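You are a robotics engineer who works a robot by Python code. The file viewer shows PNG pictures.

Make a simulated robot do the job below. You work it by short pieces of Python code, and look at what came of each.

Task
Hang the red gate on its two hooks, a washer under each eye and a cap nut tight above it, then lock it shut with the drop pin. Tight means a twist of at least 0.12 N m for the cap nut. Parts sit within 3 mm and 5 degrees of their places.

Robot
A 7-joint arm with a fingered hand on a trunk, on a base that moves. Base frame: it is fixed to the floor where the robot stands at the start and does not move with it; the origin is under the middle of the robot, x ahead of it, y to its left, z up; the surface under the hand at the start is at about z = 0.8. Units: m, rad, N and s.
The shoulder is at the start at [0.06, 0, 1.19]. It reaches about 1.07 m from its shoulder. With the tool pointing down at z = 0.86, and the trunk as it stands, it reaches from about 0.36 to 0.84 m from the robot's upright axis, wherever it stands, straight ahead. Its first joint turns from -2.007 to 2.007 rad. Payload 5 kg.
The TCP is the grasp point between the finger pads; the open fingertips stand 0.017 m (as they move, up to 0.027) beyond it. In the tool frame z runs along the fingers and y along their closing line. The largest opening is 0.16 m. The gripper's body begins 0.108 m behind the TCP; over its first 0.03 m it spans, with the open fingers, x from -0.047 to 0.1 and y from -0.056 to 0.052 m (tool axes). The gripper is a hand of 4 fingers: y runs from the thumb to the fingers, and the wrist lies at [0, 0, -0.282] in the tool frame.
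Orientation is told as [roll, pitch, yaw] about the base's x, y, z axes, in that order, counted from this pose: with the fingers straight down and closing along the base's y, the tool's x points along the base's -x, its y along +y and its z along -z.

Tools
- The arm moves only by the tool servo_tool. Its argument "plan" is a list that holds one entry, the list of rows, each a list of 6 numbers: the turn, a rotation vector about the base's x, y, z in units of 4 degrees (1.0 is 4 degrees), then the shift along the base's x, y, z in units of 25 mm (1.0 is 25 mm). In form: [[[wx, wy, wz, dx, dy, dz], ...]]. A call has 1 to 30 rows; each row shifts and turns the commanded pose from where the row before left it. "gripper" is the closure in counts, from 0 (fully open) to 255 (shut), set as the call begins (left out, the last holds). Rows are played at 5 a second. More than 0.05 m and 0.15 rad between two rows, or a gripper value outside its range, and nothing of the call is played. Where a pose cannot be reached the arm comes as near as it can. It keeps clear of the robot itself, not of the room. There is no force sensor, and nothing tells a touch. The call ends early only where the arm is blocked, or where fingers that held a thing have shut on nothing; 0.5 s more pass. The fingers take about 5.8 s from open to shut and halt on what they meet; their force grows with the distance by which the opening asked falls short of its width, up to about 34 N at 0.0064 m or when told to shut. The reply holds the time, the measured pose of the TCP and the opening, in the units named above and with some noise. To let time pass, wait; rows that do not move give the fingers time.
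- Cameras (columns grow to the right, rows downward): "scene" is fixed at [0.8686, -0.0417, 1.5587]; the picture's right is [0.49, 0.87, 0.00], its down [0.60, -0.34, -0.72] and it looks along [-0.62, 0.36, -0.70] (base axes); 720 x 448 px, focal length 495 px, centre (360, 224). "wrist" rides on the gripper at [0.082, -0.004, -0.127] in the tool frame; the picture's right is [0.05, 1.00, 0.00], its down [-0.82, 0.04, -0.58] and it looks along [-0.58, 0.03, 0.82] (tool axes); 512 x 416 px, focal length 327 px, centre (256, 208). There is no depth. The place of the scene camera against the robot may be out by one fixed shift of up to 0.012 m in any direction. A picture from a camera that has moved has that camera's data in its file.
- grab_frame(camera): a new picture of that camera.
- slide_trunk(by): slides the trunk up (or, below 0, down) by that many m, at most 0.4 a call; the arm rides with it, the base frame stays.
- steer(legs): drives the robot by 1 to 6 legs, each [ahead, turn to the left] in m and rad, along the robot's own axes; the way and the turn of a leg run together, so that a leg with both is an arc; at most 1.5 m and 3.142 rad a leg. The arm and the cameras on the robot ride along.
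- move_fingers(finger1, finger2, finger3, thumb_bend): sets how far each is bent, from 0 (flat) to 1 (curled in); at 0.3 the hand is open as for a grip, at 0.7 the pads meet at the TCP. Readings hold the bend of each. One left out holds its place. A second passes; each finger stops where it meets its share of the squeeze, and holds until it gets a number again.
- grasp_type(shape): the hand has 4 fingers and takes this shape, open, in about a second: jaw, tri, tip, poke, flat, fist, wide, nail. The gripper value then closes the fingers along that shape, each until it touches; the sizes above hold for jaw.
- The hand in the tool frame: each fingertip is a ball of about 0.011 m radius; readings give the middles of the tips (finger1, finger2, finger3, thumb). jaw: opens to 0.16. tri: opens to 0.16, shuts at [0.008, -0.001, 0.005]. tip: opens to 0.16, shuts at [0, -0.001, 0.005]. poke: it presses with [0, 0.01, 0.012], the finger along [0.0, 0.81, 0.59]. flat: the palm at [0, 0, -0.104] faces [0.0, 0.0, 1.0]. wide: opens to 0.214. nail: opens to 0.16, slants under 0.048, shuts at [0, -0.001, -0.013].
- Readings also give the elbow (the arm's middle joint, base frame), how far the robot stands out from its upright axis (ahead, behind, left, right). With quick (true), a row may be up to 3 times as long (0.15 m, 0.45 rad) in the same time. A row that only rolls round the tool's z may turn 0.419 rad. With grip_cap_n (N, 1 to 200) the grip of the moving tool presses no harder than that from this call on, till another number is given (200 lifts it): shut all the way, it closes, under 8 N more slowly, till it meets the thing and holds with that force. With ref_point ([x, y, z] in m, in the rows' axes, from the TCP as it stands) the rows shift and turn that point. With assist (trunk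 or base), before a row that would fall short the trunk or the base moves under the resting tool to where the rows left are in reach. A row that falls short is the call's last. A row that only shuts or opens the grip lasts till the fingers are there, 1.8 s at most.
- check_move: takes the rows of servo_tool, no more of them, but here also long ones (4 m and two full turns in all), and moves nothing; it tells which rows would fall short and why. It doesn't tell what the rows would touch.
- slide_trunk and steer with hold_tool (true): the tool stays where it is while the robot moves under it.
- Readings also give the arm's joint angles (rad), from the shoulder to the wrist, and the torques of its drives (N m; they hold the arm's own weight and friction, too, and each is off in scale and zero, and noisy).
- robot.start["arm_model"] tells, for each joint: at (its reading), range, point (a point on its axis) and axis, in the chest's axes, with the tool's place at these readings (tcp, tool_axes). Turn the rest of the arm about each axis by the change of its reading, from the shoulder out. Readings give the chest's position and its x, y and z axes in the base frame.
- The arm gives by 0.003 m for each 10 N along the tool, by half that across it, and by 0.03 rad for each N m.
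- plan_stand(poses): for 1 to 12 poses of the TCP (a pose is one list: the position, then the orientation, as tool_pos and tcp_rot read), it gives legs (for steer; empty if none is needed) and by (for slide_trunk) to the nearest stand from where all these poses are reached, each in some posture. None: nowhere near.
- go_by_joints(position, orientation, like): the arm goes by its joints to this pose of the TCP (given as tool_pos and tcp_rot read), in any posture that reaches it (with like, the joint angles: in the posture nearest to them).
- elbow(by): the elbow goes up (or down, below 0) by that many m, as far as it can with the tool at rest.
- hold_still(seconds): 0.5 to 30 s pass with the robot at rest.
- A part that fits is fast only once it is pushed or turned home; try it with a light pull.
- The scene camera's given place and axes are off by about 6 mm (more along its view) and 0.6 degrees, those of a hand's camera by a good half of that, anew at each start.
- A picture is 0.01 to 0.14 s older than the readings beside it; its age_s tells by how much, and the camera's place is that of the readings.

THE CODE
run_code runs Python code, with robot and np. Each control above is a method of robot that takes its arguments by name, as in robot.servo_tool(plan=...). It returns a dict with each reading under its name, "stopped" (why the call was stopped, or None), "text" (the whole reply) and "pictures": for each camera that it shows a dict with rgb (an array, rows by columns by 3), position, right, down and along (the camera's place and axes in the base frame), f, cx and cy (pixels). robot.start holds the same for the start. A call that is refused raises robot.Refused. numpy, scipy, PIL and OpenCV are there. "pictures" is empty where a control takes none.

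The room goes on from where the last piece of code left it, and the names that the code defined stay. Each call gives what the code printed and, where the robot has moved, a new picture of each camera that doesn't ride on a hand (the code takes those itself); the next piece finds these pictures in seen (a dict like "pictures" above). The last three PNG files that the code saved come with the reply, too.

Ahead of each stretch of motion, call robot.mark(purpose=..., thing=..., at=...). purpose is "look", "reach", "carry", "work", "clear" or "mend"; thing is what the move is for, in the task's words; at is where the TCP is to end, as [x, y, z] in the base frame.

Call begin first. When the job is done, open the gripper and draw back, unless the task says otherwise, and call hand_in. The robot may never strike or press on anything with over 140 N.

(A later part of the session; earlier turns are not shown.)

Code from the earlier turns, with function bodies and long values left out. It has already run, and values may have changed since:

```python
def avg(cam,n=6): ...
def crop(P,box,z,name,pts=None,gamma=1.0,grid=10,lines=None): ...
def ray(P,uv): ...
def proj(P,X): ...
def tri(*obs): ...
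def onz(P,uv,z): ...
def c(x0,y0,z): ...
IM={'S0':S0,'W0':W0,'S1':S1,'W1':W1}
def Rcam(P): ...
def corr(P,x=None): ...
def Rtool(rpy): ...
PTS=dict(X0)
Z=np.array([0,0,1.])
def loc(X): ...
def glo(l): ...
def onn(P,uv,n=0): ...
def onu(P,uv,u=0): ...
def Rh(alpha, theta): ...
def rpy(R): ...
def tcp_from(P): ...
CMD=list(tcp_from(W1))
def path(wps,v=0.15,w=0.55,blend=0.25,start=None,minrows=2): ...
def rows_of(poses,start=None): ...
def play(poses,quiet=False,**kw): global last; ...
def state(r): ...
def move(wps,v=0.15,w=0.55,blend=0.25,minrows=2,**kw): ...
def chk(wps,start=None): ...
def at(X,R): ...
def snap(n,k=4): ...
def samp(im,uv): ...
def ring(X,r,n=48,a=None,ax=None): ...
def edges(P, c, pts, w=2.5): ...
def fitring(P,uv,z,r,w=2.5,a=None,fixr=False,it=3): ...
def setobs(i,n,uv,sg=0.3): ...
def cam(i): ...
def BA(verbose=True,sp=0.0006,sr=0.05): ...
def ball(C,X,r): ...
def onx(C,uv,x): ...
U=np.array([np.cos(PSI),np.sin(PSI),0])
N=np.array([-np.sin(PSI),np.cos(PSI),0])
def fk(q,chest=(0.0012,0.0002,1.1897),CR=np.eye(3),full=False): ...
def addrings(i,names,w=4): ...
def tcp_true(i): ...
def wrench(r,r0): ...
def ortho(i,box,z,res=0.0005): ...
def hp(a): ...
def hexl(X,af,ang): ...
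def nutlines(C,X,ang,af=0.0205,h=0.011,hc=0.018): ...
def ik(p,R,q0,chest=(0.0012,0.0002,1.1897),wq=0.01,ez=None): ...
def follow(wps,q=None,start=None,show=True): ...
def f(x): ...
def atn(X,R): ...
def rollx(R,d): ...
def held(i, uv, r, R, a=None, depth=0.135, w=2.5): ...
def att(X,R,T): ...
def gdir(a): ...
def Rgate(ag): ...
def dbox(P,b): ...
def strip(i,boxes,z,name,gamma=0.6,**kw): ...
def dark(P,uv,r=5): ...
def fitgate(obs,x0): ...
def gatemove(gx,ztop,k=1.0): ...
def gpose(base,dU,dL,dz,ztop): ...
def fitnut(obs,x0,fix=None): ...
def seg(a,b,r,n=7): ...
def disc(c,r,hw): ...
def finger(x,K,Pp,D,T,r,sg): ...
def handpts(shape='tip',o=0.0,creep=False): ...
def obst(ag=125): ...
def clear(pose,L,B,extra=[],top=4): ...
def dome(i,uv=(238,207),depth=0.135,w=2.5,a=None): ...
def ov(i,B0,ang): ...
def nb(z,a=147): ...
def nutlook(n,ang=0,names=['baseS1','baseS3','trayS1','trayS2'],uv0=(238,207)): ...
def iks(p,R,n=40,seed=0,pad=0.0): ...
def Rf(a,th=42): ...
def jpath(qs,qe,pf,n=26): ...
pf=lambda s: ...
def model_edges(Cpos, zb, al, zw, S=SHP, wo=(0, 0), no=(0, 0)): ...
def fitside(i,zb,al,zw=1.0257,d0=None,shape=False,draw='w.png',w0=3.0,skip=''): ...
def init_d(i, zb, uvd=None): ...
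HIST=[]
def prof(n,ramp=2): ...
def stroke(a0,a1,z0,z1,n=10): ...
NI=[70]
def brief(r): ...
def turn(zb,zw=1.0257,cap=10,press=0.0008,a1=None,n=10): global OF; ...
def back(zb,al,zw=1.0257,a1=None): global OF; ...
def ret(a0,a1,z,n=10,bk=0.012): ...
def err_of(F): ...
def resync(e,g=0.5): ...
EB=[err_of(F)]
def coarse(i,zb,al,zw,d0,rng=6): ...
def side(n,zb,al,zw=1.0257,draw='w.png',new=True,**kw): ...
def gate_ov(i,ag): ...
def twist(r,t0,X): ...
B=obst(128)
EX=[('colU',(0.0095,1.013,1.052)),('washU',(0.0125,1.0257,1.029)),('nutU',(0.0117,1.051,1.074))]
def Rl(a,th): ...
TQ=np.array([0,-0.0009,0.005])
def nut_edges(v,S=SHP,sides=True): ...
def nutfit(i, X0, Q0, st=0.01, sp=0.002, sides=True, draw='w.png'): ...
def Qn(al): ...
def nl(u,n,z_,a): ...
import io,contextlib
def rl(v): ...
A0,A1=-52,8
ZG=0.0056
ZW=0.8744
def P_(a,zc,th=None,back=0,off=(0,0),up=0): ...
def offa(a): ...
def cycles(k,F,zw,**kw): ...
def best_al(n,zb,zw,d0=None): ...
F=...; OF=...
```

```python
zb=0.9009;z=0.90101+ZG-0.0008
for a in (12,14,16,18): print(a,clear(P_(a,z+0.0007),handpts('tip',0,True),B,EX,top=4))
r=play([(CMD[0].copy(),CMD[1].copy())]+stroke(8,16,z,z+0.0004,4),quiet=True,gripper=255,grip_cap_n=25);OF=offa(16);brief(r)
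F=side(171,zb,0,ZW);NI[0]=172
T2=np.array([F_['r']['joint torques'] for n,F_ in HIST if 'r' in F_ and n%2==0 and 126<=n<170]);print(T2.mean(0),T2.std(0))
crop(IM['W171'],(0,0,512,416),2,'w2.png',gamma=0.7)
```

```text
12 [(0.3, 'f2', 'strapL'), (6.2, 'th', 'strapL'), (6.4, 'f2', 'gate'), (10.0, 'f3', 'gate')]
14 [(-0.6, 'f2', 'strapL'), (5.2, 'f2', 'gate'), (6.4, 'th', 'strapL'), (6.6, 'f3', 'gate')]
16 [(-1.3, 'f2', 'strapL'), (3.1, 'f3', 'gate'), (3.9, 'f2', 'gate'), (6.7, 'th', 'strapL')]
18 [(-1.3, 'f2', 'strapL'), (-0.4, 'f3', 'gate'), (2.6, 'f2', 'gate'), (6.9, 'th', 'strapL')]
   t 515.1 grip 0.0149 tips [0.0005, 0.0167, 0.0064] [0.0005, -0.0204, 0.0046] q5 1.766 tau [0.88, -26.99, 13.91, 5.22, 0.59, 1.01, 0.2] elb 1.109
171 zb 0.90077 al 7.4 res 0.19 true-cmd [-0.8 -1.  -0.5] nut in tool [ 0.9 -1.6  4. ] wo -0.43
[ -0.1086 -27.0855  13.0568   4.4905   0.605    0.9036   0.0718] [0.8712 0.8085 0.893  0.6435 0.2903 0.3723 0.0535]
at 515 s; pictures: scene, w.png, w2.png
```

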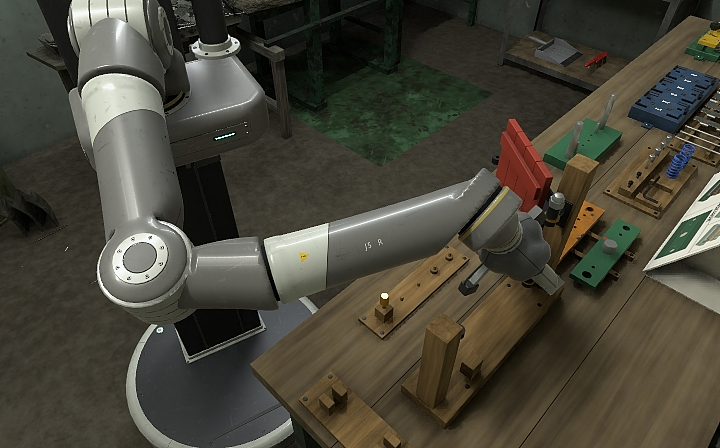

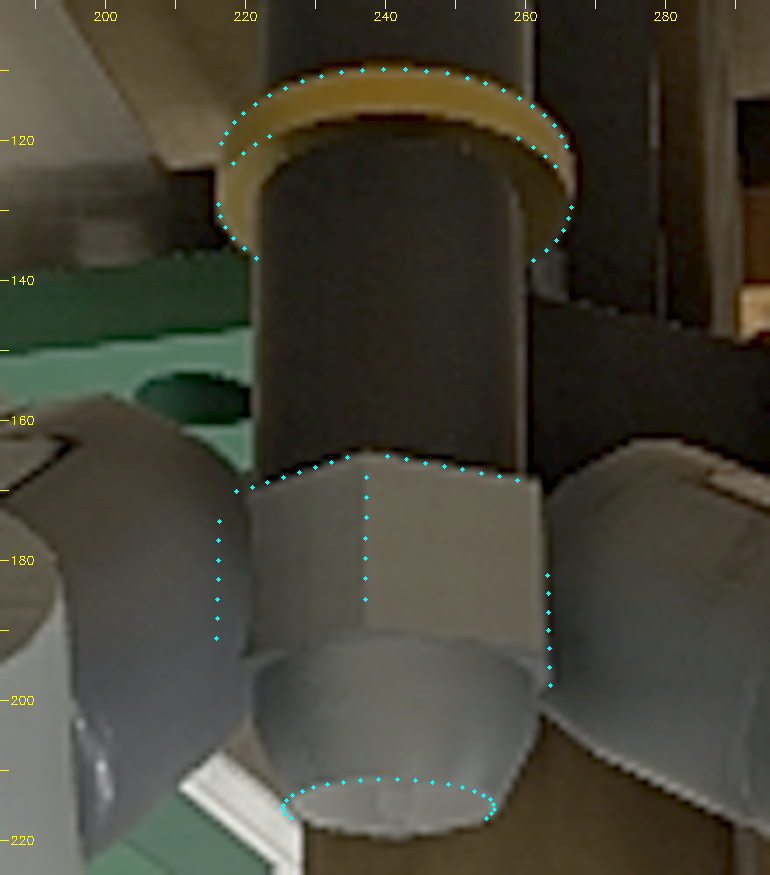

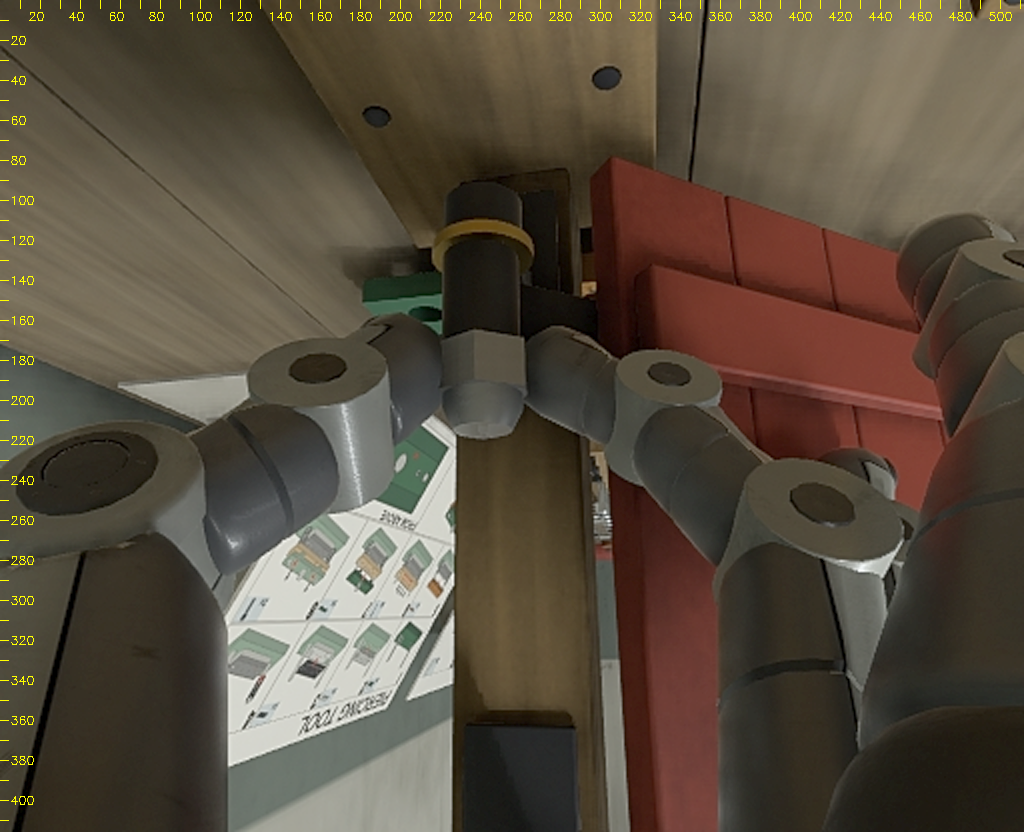

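```python
z=0.9008+ZG
resync(err_of(F),0.5)
ps=[(CMD[0].copy(),CMD[1].copy())]+ret(16,-51,z,n=11)[2:]
r=play(ps,quiet=True,gripper=212);OF=offa(-51);brief(r)
F=side(172,0.9008,-52.6,ZW,draw='w1.png');al0=F['al']
if not r['stopped'] and F['res']<0.22:
    resync(err_of(F),0.5)
    r=play([(CMD[0].copy(),CMD[1].copy())]+stroke(-51,-28,z-0.0002,z-0.0002,6),quiet=True,gripper=255,grip_cap_n=25);OF=offa(-28);brief(r)
    IM['W173']=avg('wrist',2);a=best_al(173,0.9007,ZW);print(a)
    F=side(173,0.9007,a,ZW,new=False);NI[0]=174
```

```text
t 519.1 grip 0.0259 tips [0.0007, 0.024, 0.0061] [0.0007, -0.0259, 0.0051] q5 2.67 tau [-0.57, -38.17, 7.66, 3.62, 0.9, 0.62, 0.11] elb 1.1661
172 zb 0.90064 al -55.2 res 0.17 true-cmd [ 0.4 -0.8  1.8] nut in tool [ 2.3 -1.3  6.3] wo -0.32
   t 521.5 grip 0.0157 tips [-0.0002, 0.0162, 0.0054] [0.0, -0.0219, 0.0052] q5 2.424 tau [-2.03, -32.1, 11.55, 4.98, 1.61, 1.55, 0.31] elb 1.1331
-56.0
173 zb 0.90072 al -54.4 res 0.19 true-cmd [2.6 0.9 1.5] nut in tool [-0.7 -1.   7.8] wo -0.21
at 522 s; pictures: scene, w1.png, w.png
```

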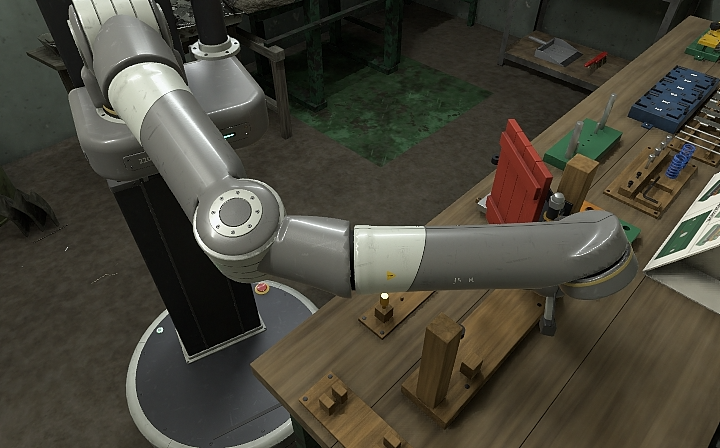

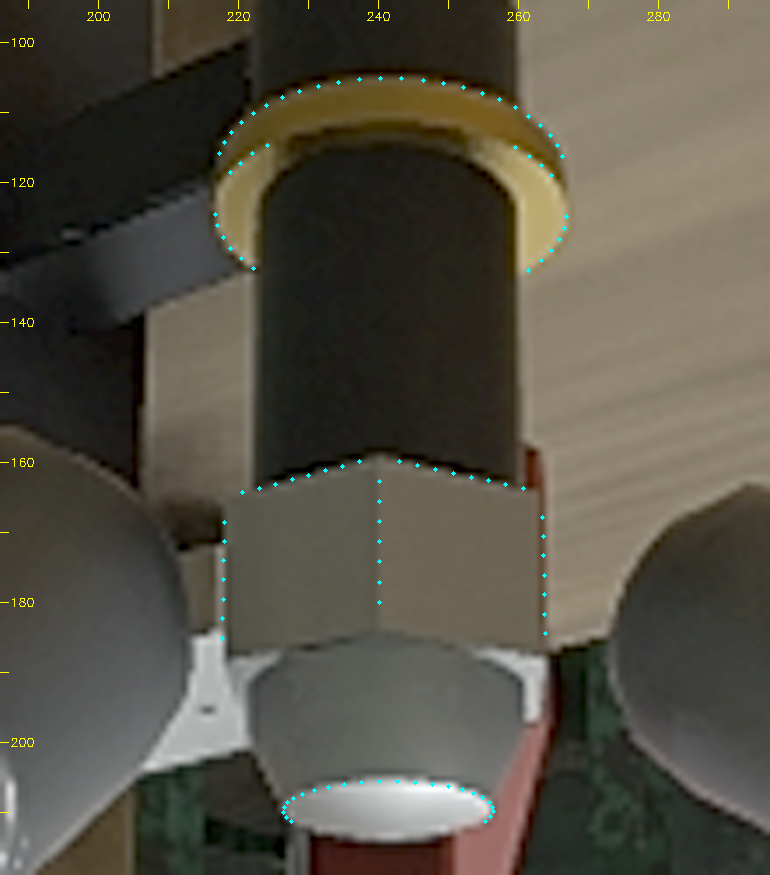

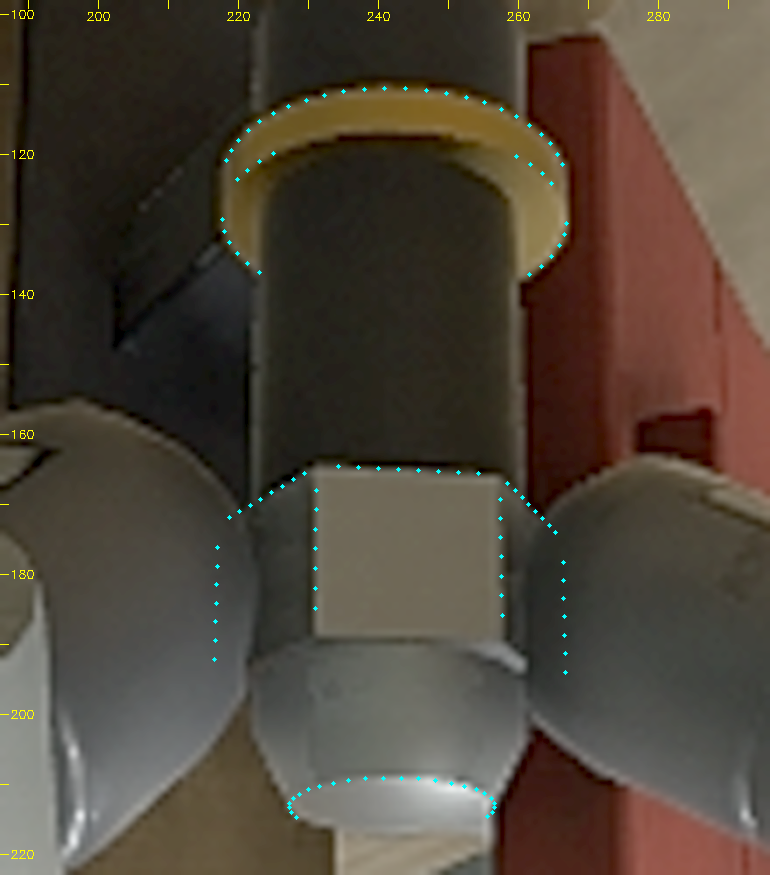

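```python
IM['S173']=avg('scene',4)
crop(IM['S173'],(470,110,570,230),8,'s.png',gamma=0.7,lines=gate_ov('S173',128)+gate_ov('S173',130))
TTH=np.array([0,-0.033,0.004]);RG=0.165
def gp(ag,gap=0.0,up=0.0):
    al=45+ag*(140-45)/129.;R=Rh(al,0)
    return att(glo([0,0,1.066+up])+gdir(ag)*RG+gdir(ag+90)*(0.019+gap),R,TTH)
B=obst(129)
ws=[P_(-26,z,back=0.035),(glo([0.065,-0.025,1.0]),Rl(-24,24)),(glo([0.04,-0.09,1.095]),Rh(150,-8)),gp(129,-0.03,0.042),gp(129,0.008,0.036),gp(129,0.008)]
ps=path(ws,v=0.16,blend=0.3)
print(len(ps),[clear(p,handpts('tip',0.0125),B,EX,top=1)[0] for p in ps])
sw=[gp(a) for a in (120,100,80,60,40,20,0)]
chk(ws+sw+[(glo([0.19,-0.03,1.11]),Rh(55,0)),(glo([0.1974,-0.16,1.0]),Rh(120,0)),(glo([0.1974,-0.16,0.865]),Rh(130,0)),(glo([0.2,-0.14,1.0]),Rh(160,0)),(glo([0.224,0,1.06]),Rh(180,0)),(glo([0.224,0,0.995]),Rh(180,0))])
for a in (120,90,60,30,10,0): print(a,clear(gp(a),handpts('tip',0.0125),obst(a),EX,top=4))
for th in (0,5,10): print(th,clear(att(glo([0.2237,0,0.99]),Rl(0,th),TQ),handpts('tip',-0.004,True),obst(0),top=7))
```

```text
17 [(12.8, 'th', 'post'), (20.8, 'th', 'post'), (32.0, 'box', 'nutU'), (31.2, 'th', 'colU'), (21.1, 'th', 'colU'), (13.3, 'th', 'washU'), (9.9, 'th', 'nutU'), (20.8, 'th', 'nutU'), (29.9, 'th', 'batU'), (28.4, 'th', 'gate'), (20.2, 'th', 'gate'), (13.4, 'th', 'gate'), (11.4, 'th', 'gate'), (8.7, 'th', 'gate'), (5.4, 'th', 'gate'), (7.7, 'th', 'gate'), (7.7, 'th', 'gate')]
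every row is in reach
fingertips at the last pose, as now bent (base frame): [[0.501, 0.215, 0.992], [0.566, 0.266, 0.991], [0.48, 0.271, 0.992], [0.603, 0.277, 0.991]]
120 [(-0.3, 'th', 'gate'), (10.6, 'th', 'batU'), (11.1, 'th', 'strapU'), (21.0, 'f2', 'batU')]
90 [(-0.3, 'th', 'gate'), (10.6, 'th', 'batU'), (11.1, 'th', 'strapU'), (18.6, 'f2', 'batU')]
60 [(-0.3, 'th', 'gate'), (10.6, 'th', 'batU'), (11.1, 'th', 'strapU'), (15.1, 'f2', 'batU')]
30 [(-0.3, 'th', 'gate'), (10.6, 'th', 'batU'), (11.1, 'th', 'strapU'), (11.2, 'f2', 'batU')]
10 [(-0.3, 'th', 'gate'), (9.6, 'f2', 'batU'), (10.4, 'th', 'strapU'), (10.6, 'th', 'batU')]
0 [(-0.3, 'th', 'gate'), (9.3, 'f2', 'batU'), (10.1, 'th', 'strapU'), (10.4, 'f2', 'gate')]
0 [(2.5, 'th', 'latch'), (4.0, 'f2', 'latch'), (8.8, 'th', 'gate'), (10.3, 'th', 'postL'), (10.9, 'f2', 'gate'), (11.7, 'th', 'batU'), (13.3, 'f2', 'postL')]
5 [(2.5, 'th', 'latch'), (4.0, 'f2', 'latch'), (8.6, 'th', 'postL'), (8.8, 'th', 'gate'), (10.9, 'f2', 'gate'), (12.1, 'f2', 'postL'), (12.9, 'f2', 'keeper')]
10 [(2.5, 'th', 'latch'), (4.1, 'f2', 'latch'), (6.5, 'th', 'postL'), (8.8, 'th', 'gate'), (10.6, 'f2', 'postL'), (10.9, 'f2', 'gate'), (12.5, 'f2', 'keeper')]
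at 522 s; pictures: scene, s.png
```

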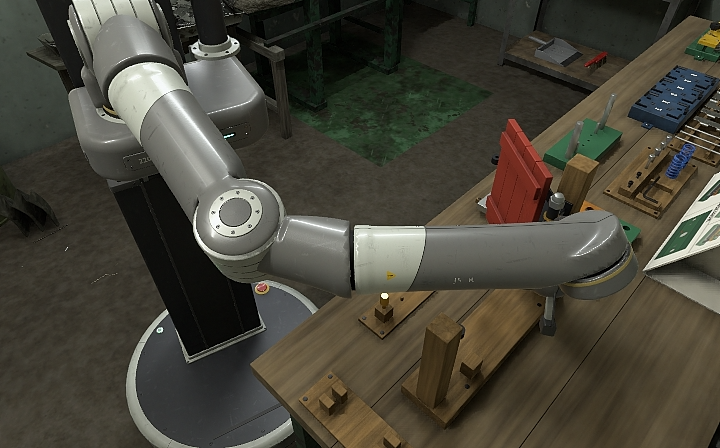

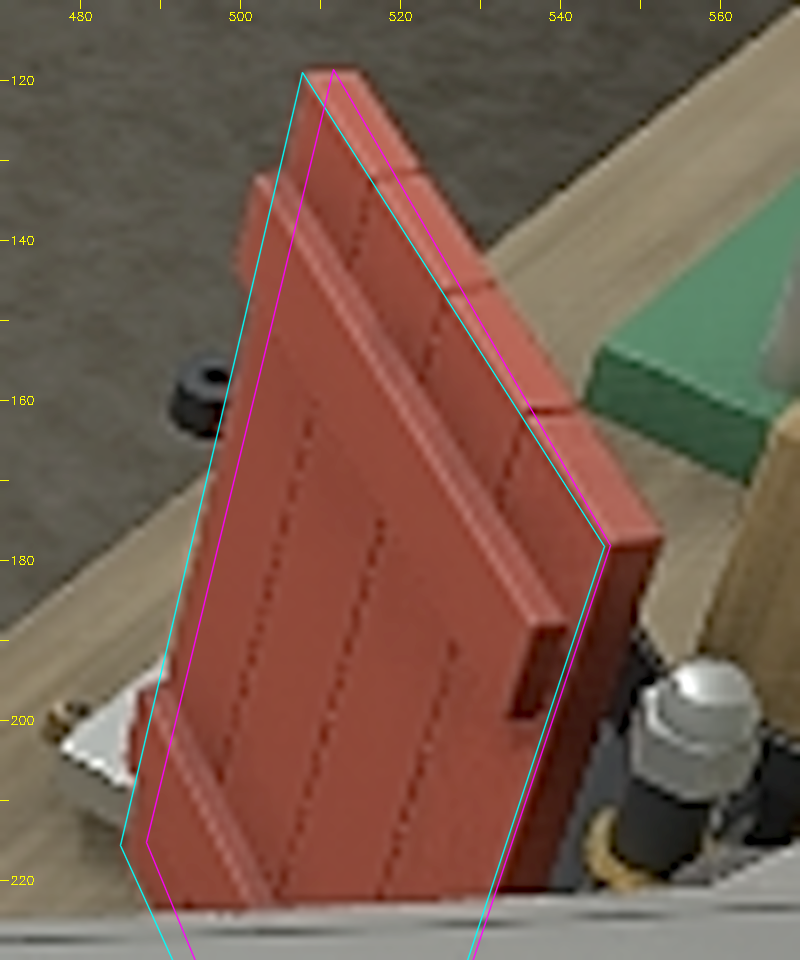

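```python
ws=[P_(-26,z,back=0.035),(glo([0.072,-0.028,1.0]),Rl(-24,24)),(glo([0.04,-0.09,1.098]),Rh(150,-8)),gp(128.4,-0.03,0.046),gp(128.4,0.009,0.04),gp(128.4,0.008)]
robot.mark(purpose='clear',thing='cap nut on the lower hook',at=[float(v) for v in ws[0][0]])
r=play([(CMD[0].copy(),CMD[1].copy())],quiet=True,gripper=208);brief(r)
robot.mark(purpose='reach',thing='red gate',at=[float(v) for v in ws[-1][0]])
ps=path(ws,v=0.14,blend=0.3);cl=[clear(p,handpts('tip',0.0125),B,EX,top=1)[0] for p in ps];print(min(cl))
r=play(ps,gripper=190)
snap(174,2)
crop(IM['W174'],(0,0,512,416),2,'w2.png',gamma=0.7)
crop(IM['S174'],(470,90,600,300),5,'s.png',gamma=0.7)
```

```text
t 523.0 grip 0.0308 tips [0.0002, 0.0245, 0.0065] [0.0009, -0.0281, 0.0032] q5 2.421 tau [-0.84, -33.11, 11.32, 4.15, 1.08, 0.83, 0.04] elb 1.1363
(6.0, 'th', 'gate')
t 527.5 tcp loc [-0.1018 -0.1377  1.0716] err mm [ 0.1 -0.5  1.6] rot err deg [ 0.12  0.4  -0.1 ] read-cam [-0.1  0.4 -1.2]
  grip 0.0412 bend [0.01, 0.6, 0.01, 0.6] tips [[0.0304, 0.1246, -0.0154], [-0.0005, 0.031, 0.006], [-0.0301, 0.1236, -0.0144], [0.0003, -0.0325, 0.0041]] 
  q [-0.305, 1.325, 1.573, 1.48, 2.452, -1.939, 1.421] tau [-0.36, -30.03, 12.98, -2.59, 0.04, 0.12, -0.03] elbow [0.4067, 0.1495, 1.3367] chest [-0.0006, -0.0002, 1.2396]
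at 528 s; pictures: scene, w2.png, s.png
```

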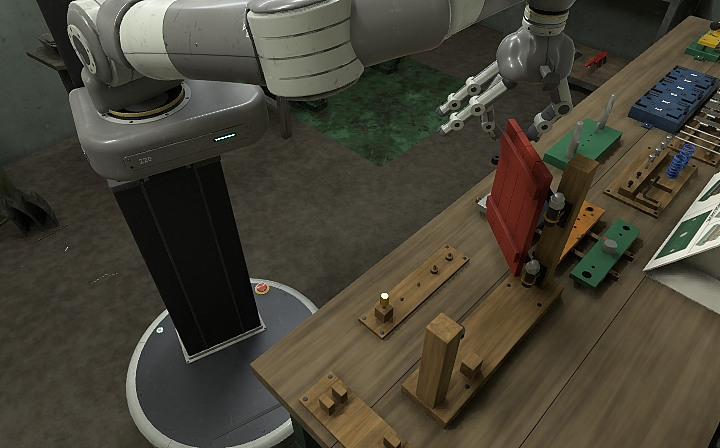

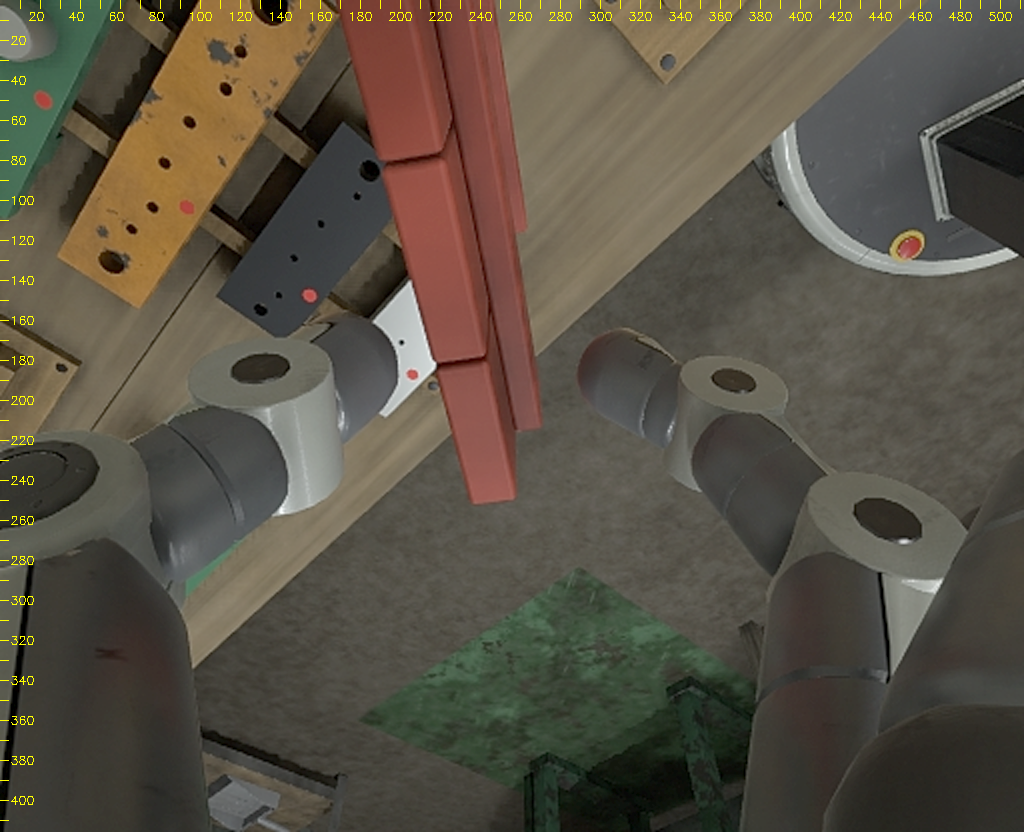

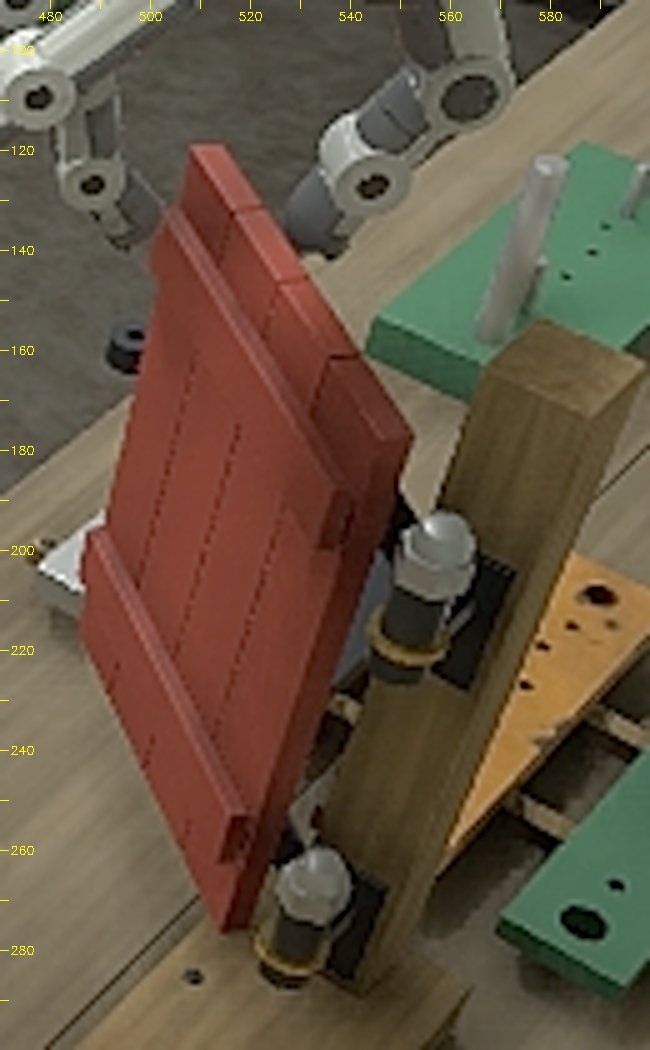

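```python
robot.mark(purpose='work',thing='red gate',at=[float(v) for v in gp(0)[0]])
ps=[gp(131.2+(3.0-131.2)*s) for s in prof(25,6)]
t=chk(ps)['text']
if t.startswith('every'):
    r=play(ps)
    snap(175,3)
    crop(IM['W175'],(0,0,512,416),2,'w2.png',gamma=0.7,pts=[proj(cam('W175'),PTS[k]) for k in ('keeper','postL1','postL2','postL3','postL4')])
    crop(IM['S175'],(400,170,600,400),4,'s.png',gamma=0.7,lines=gate_ov('S175',3))
```

```text
every row is in reach
fingertips at the last pose, as now bent (base frame): [[0.69, 0.267, 1.086], [0.594, 0.288, 1.065], [0.659, 0.215, 1.086], [0.539, 0.32, 1.067]]
t 533.0 tcp loc [ 0.1886 -0.0047  1.0718] err mm [ 0.6 -0.4  1.8] rot err deg [0.11 0.14 0.29] read-cam [ 0.6 -1.  -0.8]
  grip 0.0414 bend [0.01, 0.6, 0.01, 0.6] tips [[0.0304, 0.1246, -0.0154], [-0.0005, 0.031, 0.006], [-0.0301, 0.1236, -0.0144], [0.0003, -0.0325, 0.0041]] 
  q [0.241, 1.593, 1.859, 1.59, 2.44, -2.363, -0.387] tau [-0.92, -28.81, 12.74, 0.66, -0.32, 0.06, 0.09] elbow [0.4447, -0.0539, 1.2445] chest [-0.0005, -0.0004, 1.2403]
at 533 s; pictures: scene, w2.png, s.png
```

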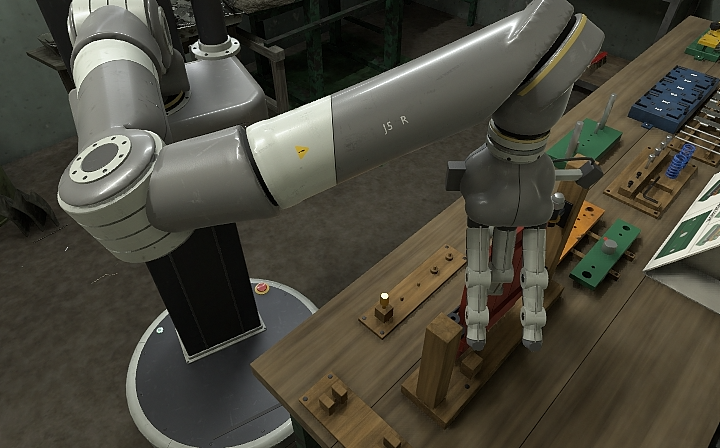

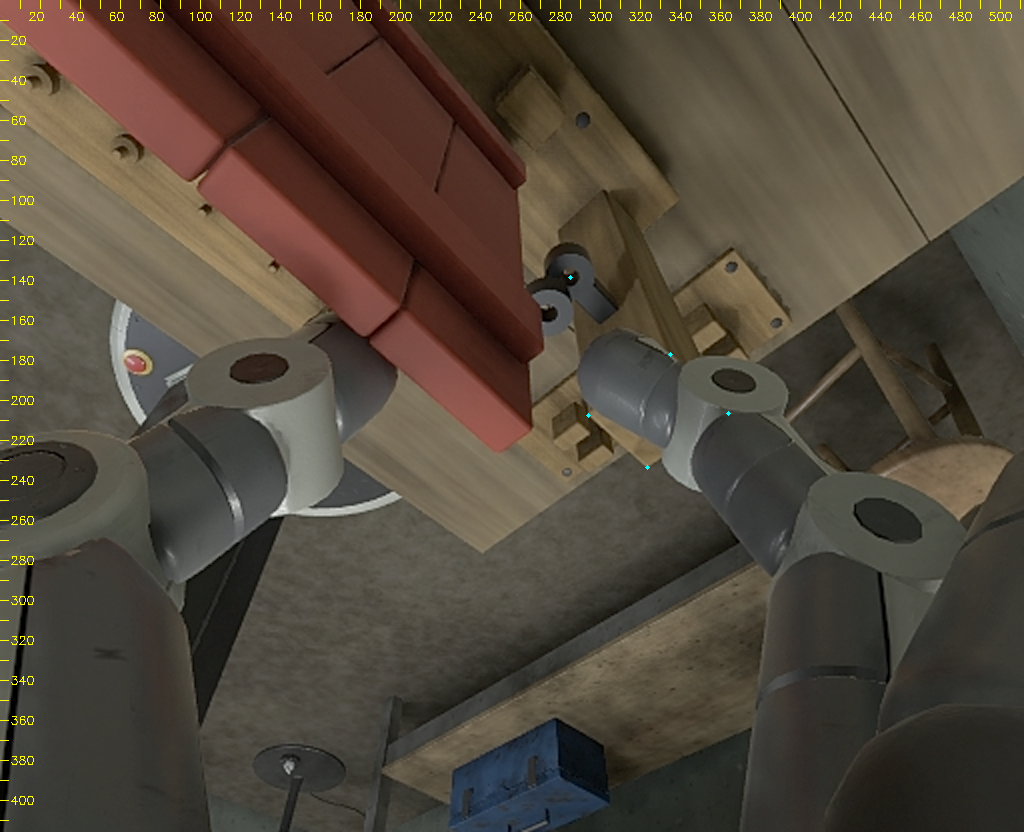

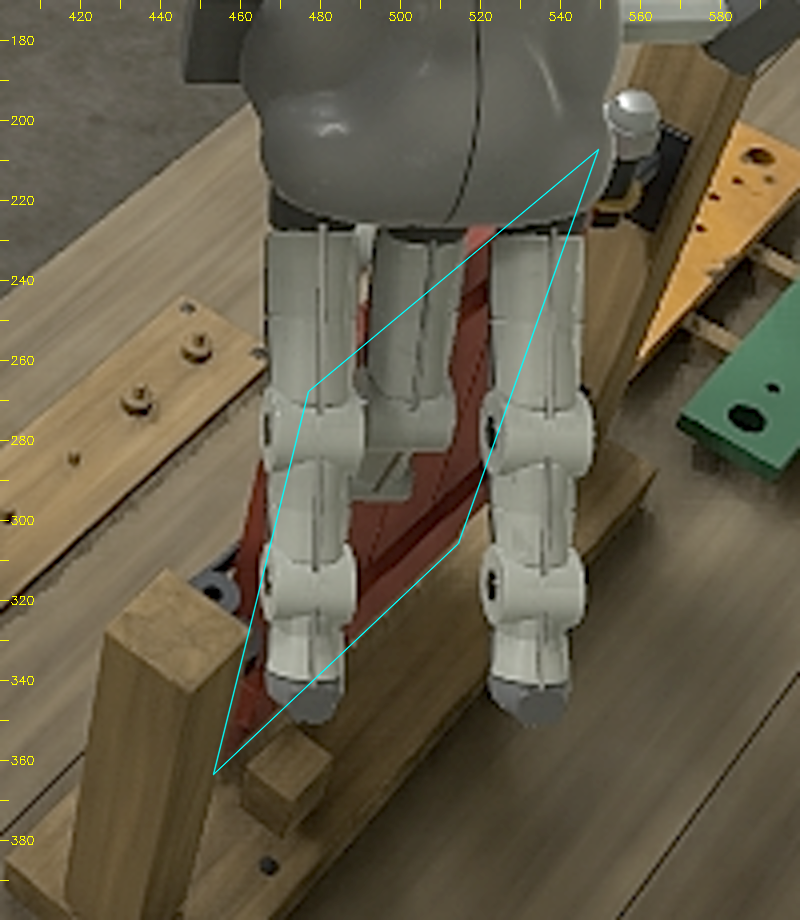

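```python
addrings('W175',['baseS3'][:0],w=2)
C=cam('W175')
uvk,Xk,rk,e=fitring(IM['W175'],proj(C,PTS['keeper']),PTS['keeper'][2],0.0036,w=2);print('keeper',uvk,proj(C,PTS['keeper']),rk,e)
setobs('W175','keeper',uvk,0.25)
with contextlib.redirect_stdout(io.StringIO()): BA(False,sp=0.001)
uvr,Xr,rr,e=fitring(IM['W175'],(274.5,156.5),0.976,0.0036,w=2);print('ring',uvr,loc(onz(cam('W175'),uvr,0.976)),rr,e)
uvs,Xs,rs,e=fitring(IM['S175'],(453.5,318.5),0.976,0.0036,w=1.5);print('ring S',uvs,loc(Xs),rs,e)
XR=tri((cam('W175'),uvr),(cam('S175'),uvs));print(XR,loc(XR[0]),loc(PTS['keeper']));XR=XR[0]
def lov(i): return [proj(cam(i),q) for q in (ring(XR,0.0036),ring(XR,0.0095),ring(PTS['keeper'],0.0036),ring(PTS['keeper'],0.0095))]
crop(IM['W175'],(250,110,320,180),13,'w.png',gamma=0.55,lines=lov('W175'))
crop(IM['S175'],(435,300,480,345),20,'s.png',gamma=0.55,lines=lov('S175'))
```

```text
keeper [285.8718 139.4546] [284.8938 138.7493] 0.002854983804728847 0.3076808835720375
ring [274.7112 157.2475] [ 0.2233 -0.0118  0.976 ] 0.003134866840172725 0.20330782256881874
ring S [453.3448 318.32  ] [ 0.2226 -0.012   0.976 ] 0.003219504788122783 0.17681112925272674
(array([0.57  , 0.269 , 0.9767]), [6.584439411997567e-05, 6.584439412004407e-05]) [ 0.223  -0.0117  0.9767] [0.2239 0.     0.9617]
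at 533 s; pictures: w.png, s.png
```

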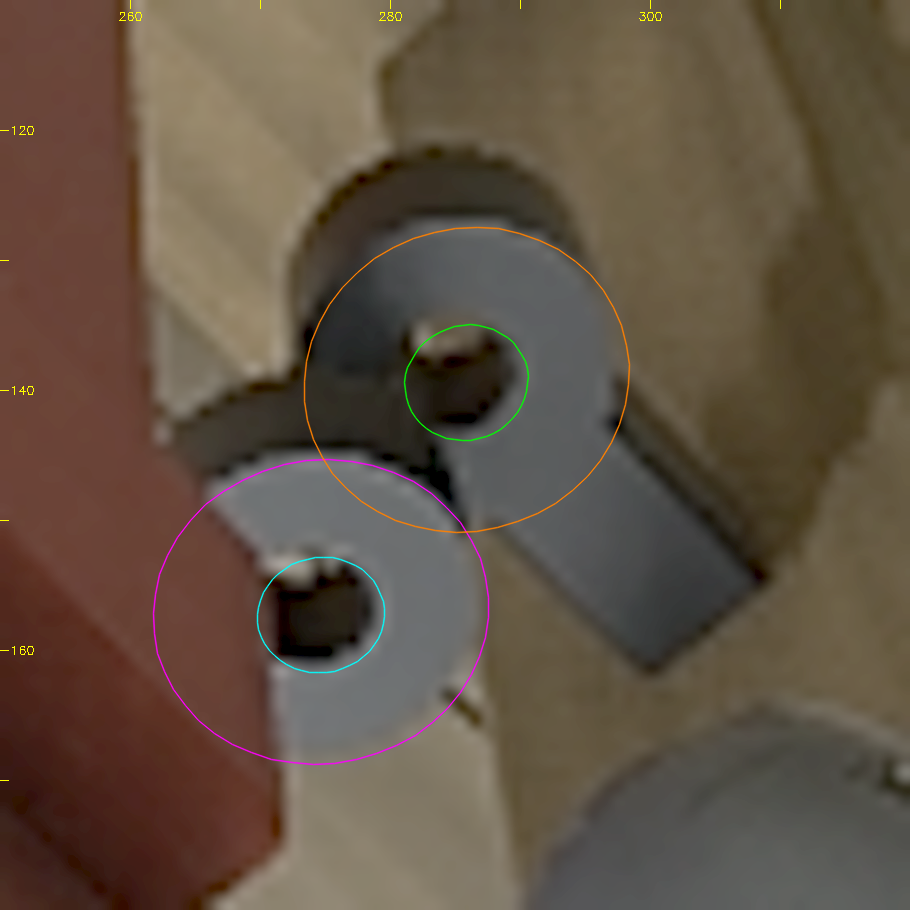

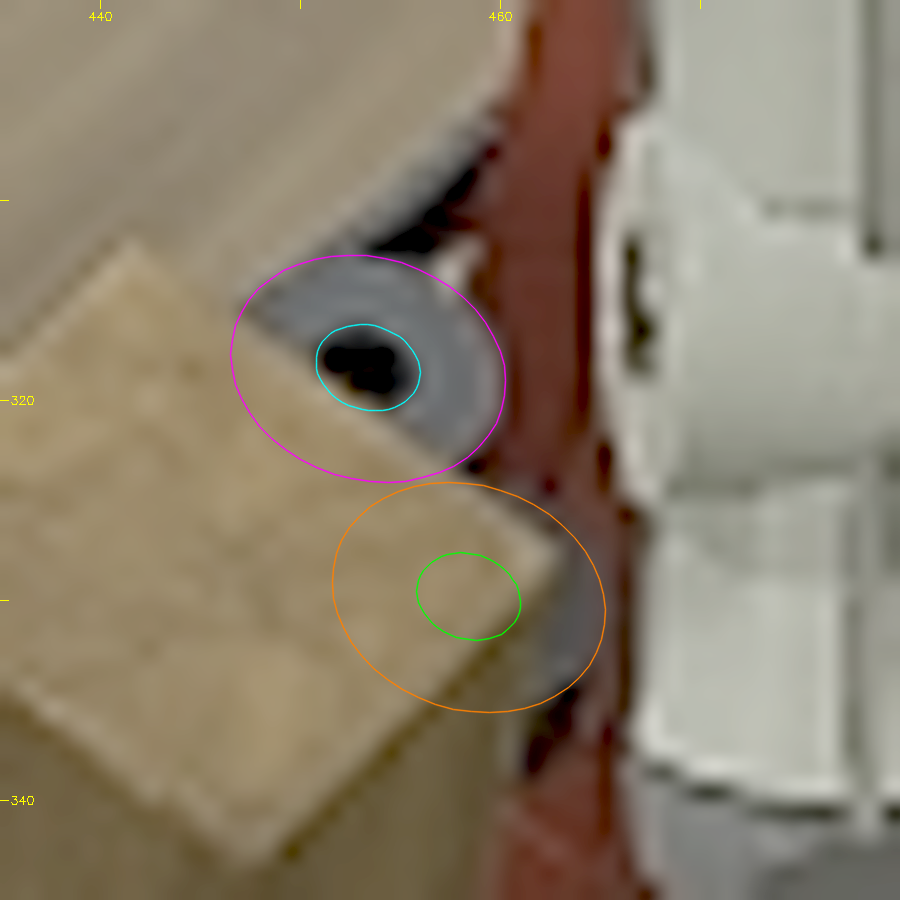

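```python
setobs('W175','keeper',(284.9,138.5),0.4)
with contextlib.redirect_stdout(io.StringIO()): BA(False,sp=0.001)
r=play([gp(3.0-3.0*s) for s in prof(4,2)])
snap(176,4)
uv0=proj(cam('W176'),glo([0.2136,0.0321,0.8263]));print(uv0)
for i in ('W175','W176'):
    uv,Xb,rb,e=fitring(IM[i],proj(cam(i),glo([0.2136,0.0321,0.8263])),0.8263,0.004,w=2.5);print(i,uv,loc(onz(cam(i),uv,0.8263)),rb,e)
XR=glo([0.2235,0,0.9765])
crop(IM['W176'],(245,115,315,185),13,'w.png',gamma=0.55,lines=lov('W176'))
crop(IM['W176'],(225,20,345,185),6,'w2.png',gamma=0.55)
crop(IM['S176'],(435,300,480,345),20,'s.png',gamma=0.55,lines=lov('S176')[:2])
```

```text
t 534.1 tcp loc [0.1903 0.0052 1.0719] err mm [ 1.4 -1.6  1.9] rot err deg [ 0.07  0.3  -0.13] read-cam [-1.   0.1 -0.6]
  grip 0.0414 bend [0.01, 0.6, 0.01, 0.6] tips [[0.0304, 0.1246, -0.0154], [-0.0005, 0.031, 0.006], [-0.0301, 0.1236, -0.0144], [0.0003, -0.0325, 0.0041]] 
  q [0.225, 1.599, 1.866, 1.555, 2.435, -2.374, -0.433] tau [-1.26, -30.38, 12.33, 0.75, -0.34, 0.01, -0.02] elbow [0.4453, -0.0528, 1.241] chest [-0.0006, -0.0002, 1.2403]
[283.9617  66.5174]
W175 [291.4504  60.1456] [0.2137 0.0318 0.8263] 0.003952380001549639 0.08609997163342617
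W176 [284.9872  67.0013] [0.2147 0.0326 0.8263] 0.004038562124046978 0.09198544405285715
at 534 s; pictures: scene, w.png, w2.png, s.png
```

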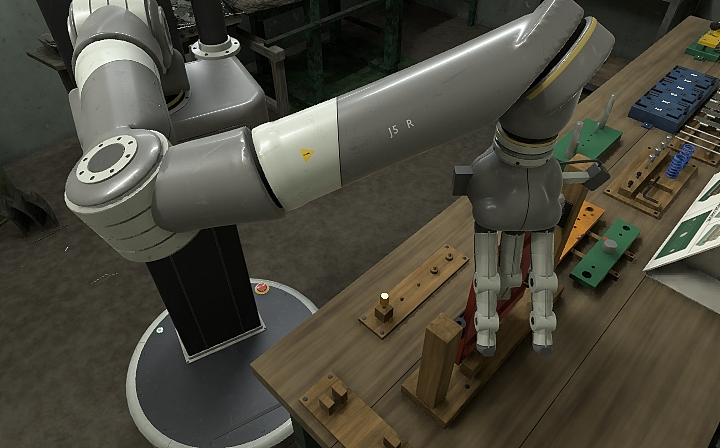

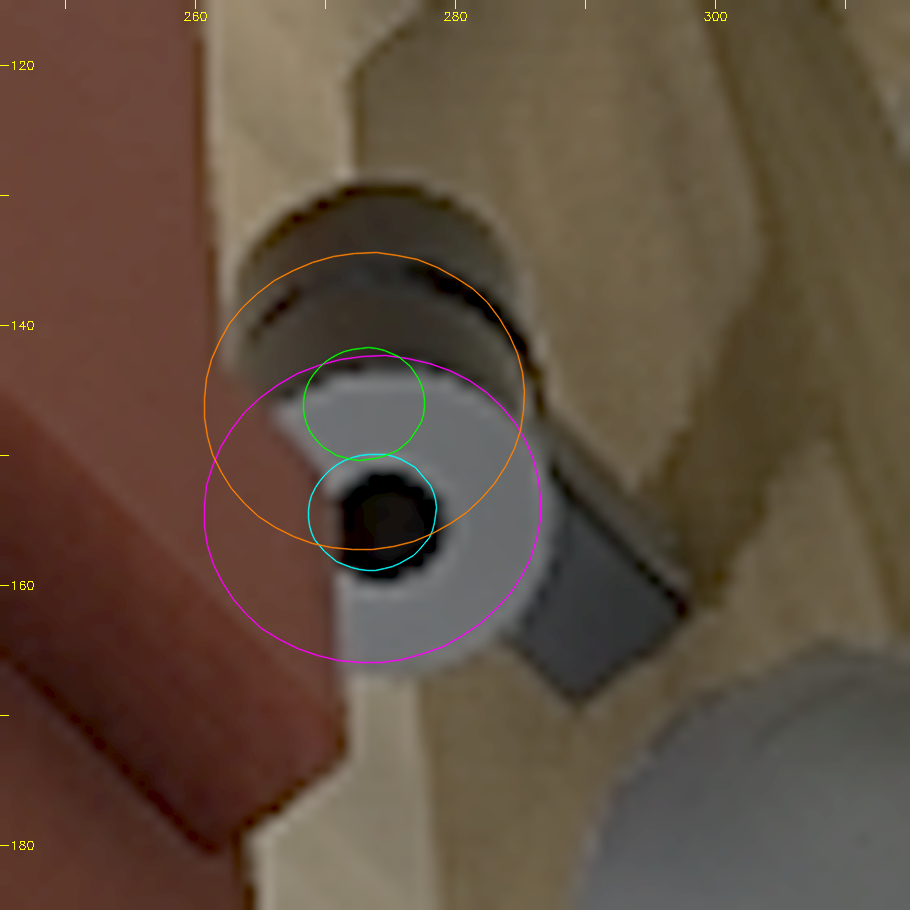

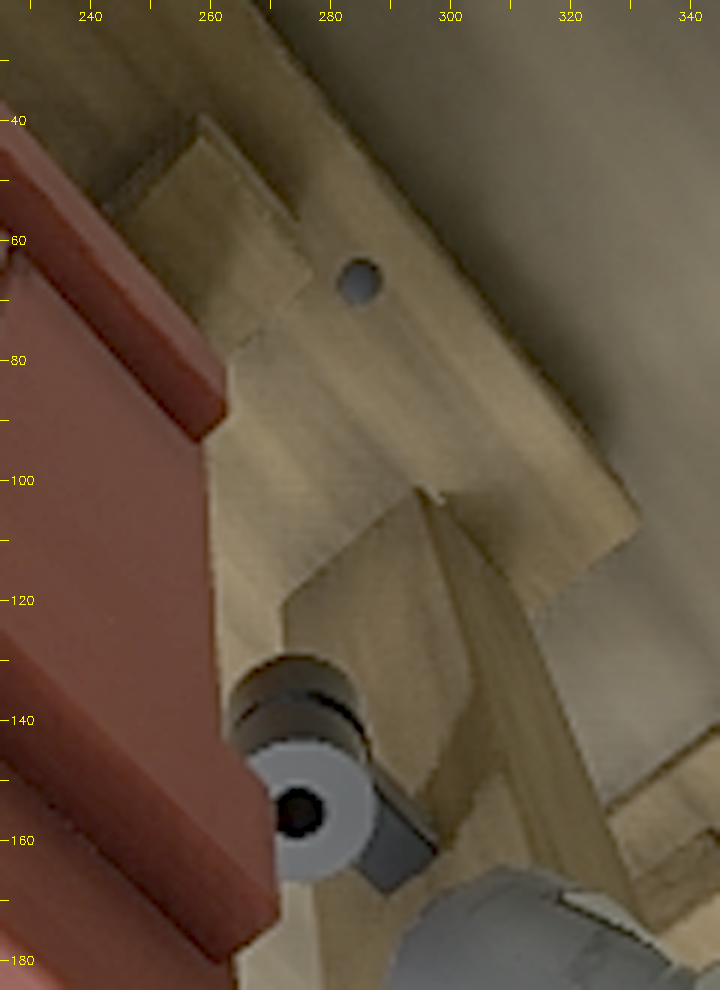

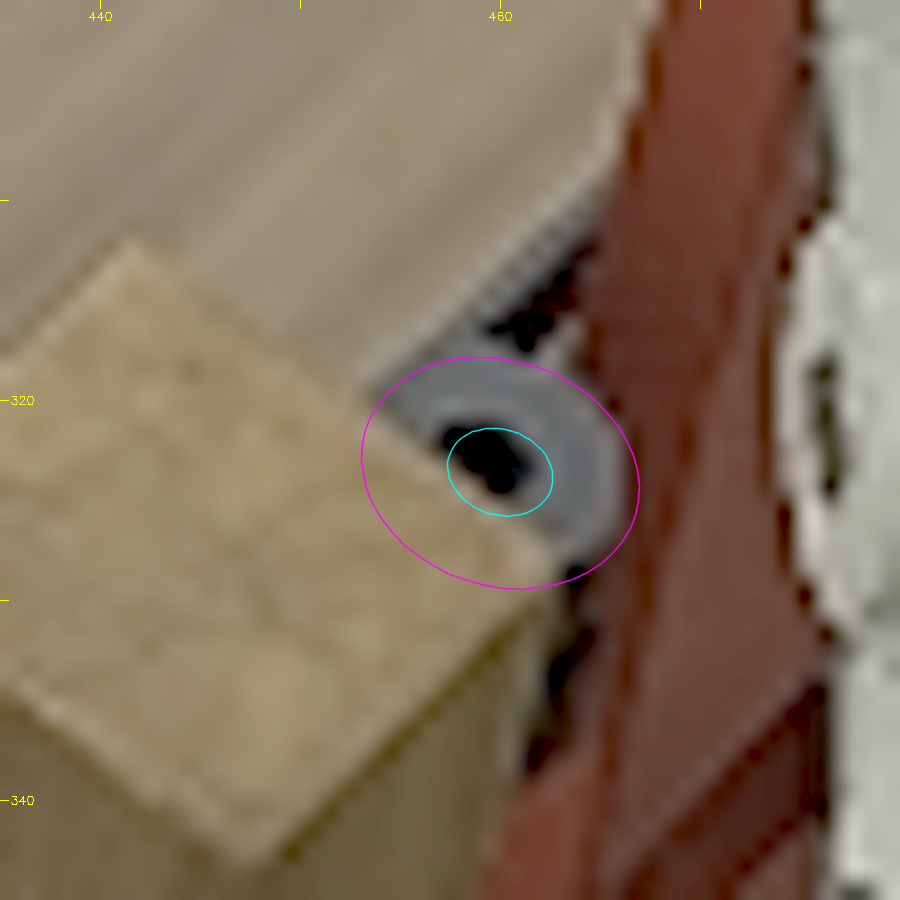

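```python
# camera azimuth seen from the ring
v=loc(cam('W175')['position'])-loc(PTS['keeper']);ac=np.degrees(np.arctan2(v[1],v[0]));print(ac)
def fr(i,X,r_,a0,a1,fixr=False,w=2):
    uv,Xf,rr,e=fitring(IM[i],proj(cam(i),X),X[2],r_,w=w,a=np.radians(np.linspace(a0,a1,40)),fixr=fixr,it=4);P=loc(onz(cam(i),uv,X[2]));print(i,uv.round(2),P.round(5),round(rr,5),round(e,2));return uv,P,rr
K=PTS['keeper'].copy()
print('keeper top');uv,Pk,ro=fr('W175',K,0.009,ac-110,ac+25)
print('ring top');uv,Pr,ro=fr('W176',XR+0.0009*U,0.009,ac-190,ac+35)
print('ring hole');uvh,Ph,rh=fr('W176',XR+0.0009*U,0.003,ac-230,ac+55)
print('keeper top fixed r');uvk,Pk,_=fr('W175',K,ro,ac-110,ac+25,True)
for zk in (0.9497,0.9487):
    K2=K.copy();K2[2]=zk
    print('keeper bottom',zk);_,P5,_=fr('W175',K2,ro,ac-70,ac+80,True);_,P6,_=fr('W176',K2+0.001*U,ro,ac-70,ac+70,True)
    print('ring - keeper mm',((Pr-(P6+Pk-P5))*1000).round(2))
print('scene');fr('S176',XR,ro,50,200,True,1.5);fr('S175',glo([0.223,-0.0117,0.9765]),ro,50,200,True,1.5);fr('W175',glo([0.223,-0.0117,0.9765]),ro,ac-190,ac+35,True)
```

```text
148.7295213670026
keeper top
W175 [284.92 138.68] [ 0.2239 -0.0001  0.9616] 0.00933 0.1
ring top
W176 [274.76 155.57] [0.2248 0.     0.9765] 0.00943 0.1
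ring hole
W176 [274.56 155.58] [ 0.2247 -0.0001  0.9765] 0.00354 0.1
keeper top fixed r
W175 [284.84 138.81] [ 0.2239 -0.0002  0.9616] 0.00943 0.1
keeper bottom 0.9497
W175 [283.79 132.75] [ 0.224  -0.0001  0.9497] 0.00943 0.09
W176 [273.73 140.22] [0.2248 0.0006 0.9497] 0.00943 0.13
ring - keeper mm [ 0.03 -0.55 14.88]
keeper bottom 0.9487
W175 [283.79 132.7 ] [ 0.2243 -0.0003  0.9487] 0.00943 0.1
W176 [273.73 140.17] [0.2252 0.0004 0.9487] 0.00943 0.13
ring - keeper mm [ 0.02 -0.52 14.88]
scene
S176 [459.35 323.06] [ 0.2234 -0.0011  0.9765] 0.00943 0.11
S175 [453.34 318.12] [ 0.2226 -0.012   0.9765] 0.00943 0.17
W175 [274.11 156.83] [ 0.2234 -0.0118  0.9765] 0.00943 0.1
at 534 s; pictures: none, as the robot has not moved
```

```python
B=obst(0);B['stand']=(0,(0.335,0.41,-0.2,0.06,0.8,0.85))
XP=PTS['pintop'].copy();XP[2]=0.8605;RP=Rl(-50,0);pP=att(XP,RP,TQ)[0]
ws=[gp(0,0.004,0.002),gp(0,0.004,0.04),(glo([0.197,-0.06,1.11]),Rh(70,0)),(glo([0.197,-0.15,1.02]),Rh(105,0)),(pP+0.035*Z,RP)]
ps=[gp(0,0.002,0.0),gp(0,0.004,0.003)]+path(ws[1:],v=0.15,w=0.6,blend=0.25,start=gp(0,0.004,0.003))
cl=[clear(p,handpts('tip',0.0125),B,EX,top=1)[0] for p in ps];print(cl)
t=chk(ws+[(pP,RP)])['text']
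if t.startswith('every') and min(cl)[0]>1:
    robot.mark(purpose='clear',thing='red gate',at=[float(v) for v in ws[1][0]])
    k=6
    ps1=[gp(0,0.002,0.0),gp(0,0.004,0.004),gp(0,0.004,0.016),gp(0,0.004,0.031),gp(0,0.005,0.04)]
    r=play(ps1,quiet=True)
    robot.mark(purpose='reach',thing='drop pin',at=[float(v) for v in pP])
    r=move(ws[2:],v=0.16,w=0.6,gripper=212)
    snap(177,3)
    crop(IM['W177'],(0,0,512,416),2,'w2.png',gamma=0.7,pts=[proj(cam('W177'),PTS[k]) for k in ('pintop','trayS3','trayS4')])
    crop(IM['S177'],(400,170,600,400),4,'s.png',gamma=0.7)
    fr('S177',XR,ro,50,200,True,1.5)
```

```text
[(1.7, 'th', 'gate'), (3.7, 'th', 'gate'), (3.7, 'th', 'gate'), (8.4, 'f2', 'gate'), (13.0, 'f2', 'gate'), (15.5, 'f2', 'gate'), (21.6, 'f2', 'gate'), (35.9, 'f2', 'gate'), (52.5, 'f2', 'gate'), (70.3, 'f2', 'gate'), (84.9, 'f1', 'postL'), (94.4, 'cam', 'gate'), (84.7, 'cam', 'gate'), (75.3, 'cam', 'gate'), (67.3, 'cam', 'gate'), (63.5, 'cam', 'gate'), (40.7, 'f2', 'pin'), (27.2, 'th', 'pin'), (22.0, 'th', 'pin')]
every row is in reach
fingertips at the last pose, as now bent (base frame): [[0.4, 0.123, 0.887], [0.409, 0.22, 0.862], [0.346, 0.147, 0.888], [0.434, 0.279, 0.861]]
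t 538.8 tcp loc [ 0.1994 -0.1587  0.9021] err mm [ 2.1 -0.9  1.5] rot err deg [ 0.1  -0.17 -0.11] read-cam [-1.2  0.4 -0.9]
  grip 0.028 bend [0.01, 0.64, 0.01, 0.63] tips [[0.0304, 0.1246, -0.0154], [-0.0003, 0.024, 0.0062], [-0.0303, 0.1239, -0.0133], [0.0005, -0.0268, 0.0042]] 
  q [0.433, 1.503, 1.389, 2.11, 2.08, -1.709, 1.026] tau [-0.89, -23.05, 11.51, -0.69, -0.04, -0.05, -0.06] elbow [0.425, -0.1237, 1.2573] chest [0.0006, -0.0003, 1.2384]
S177 [460.6  324.04] [0.2235 0.0011 0.9765] 0.00943 0.52
at 539 s; pictures: scene, w2.png, s.png
```

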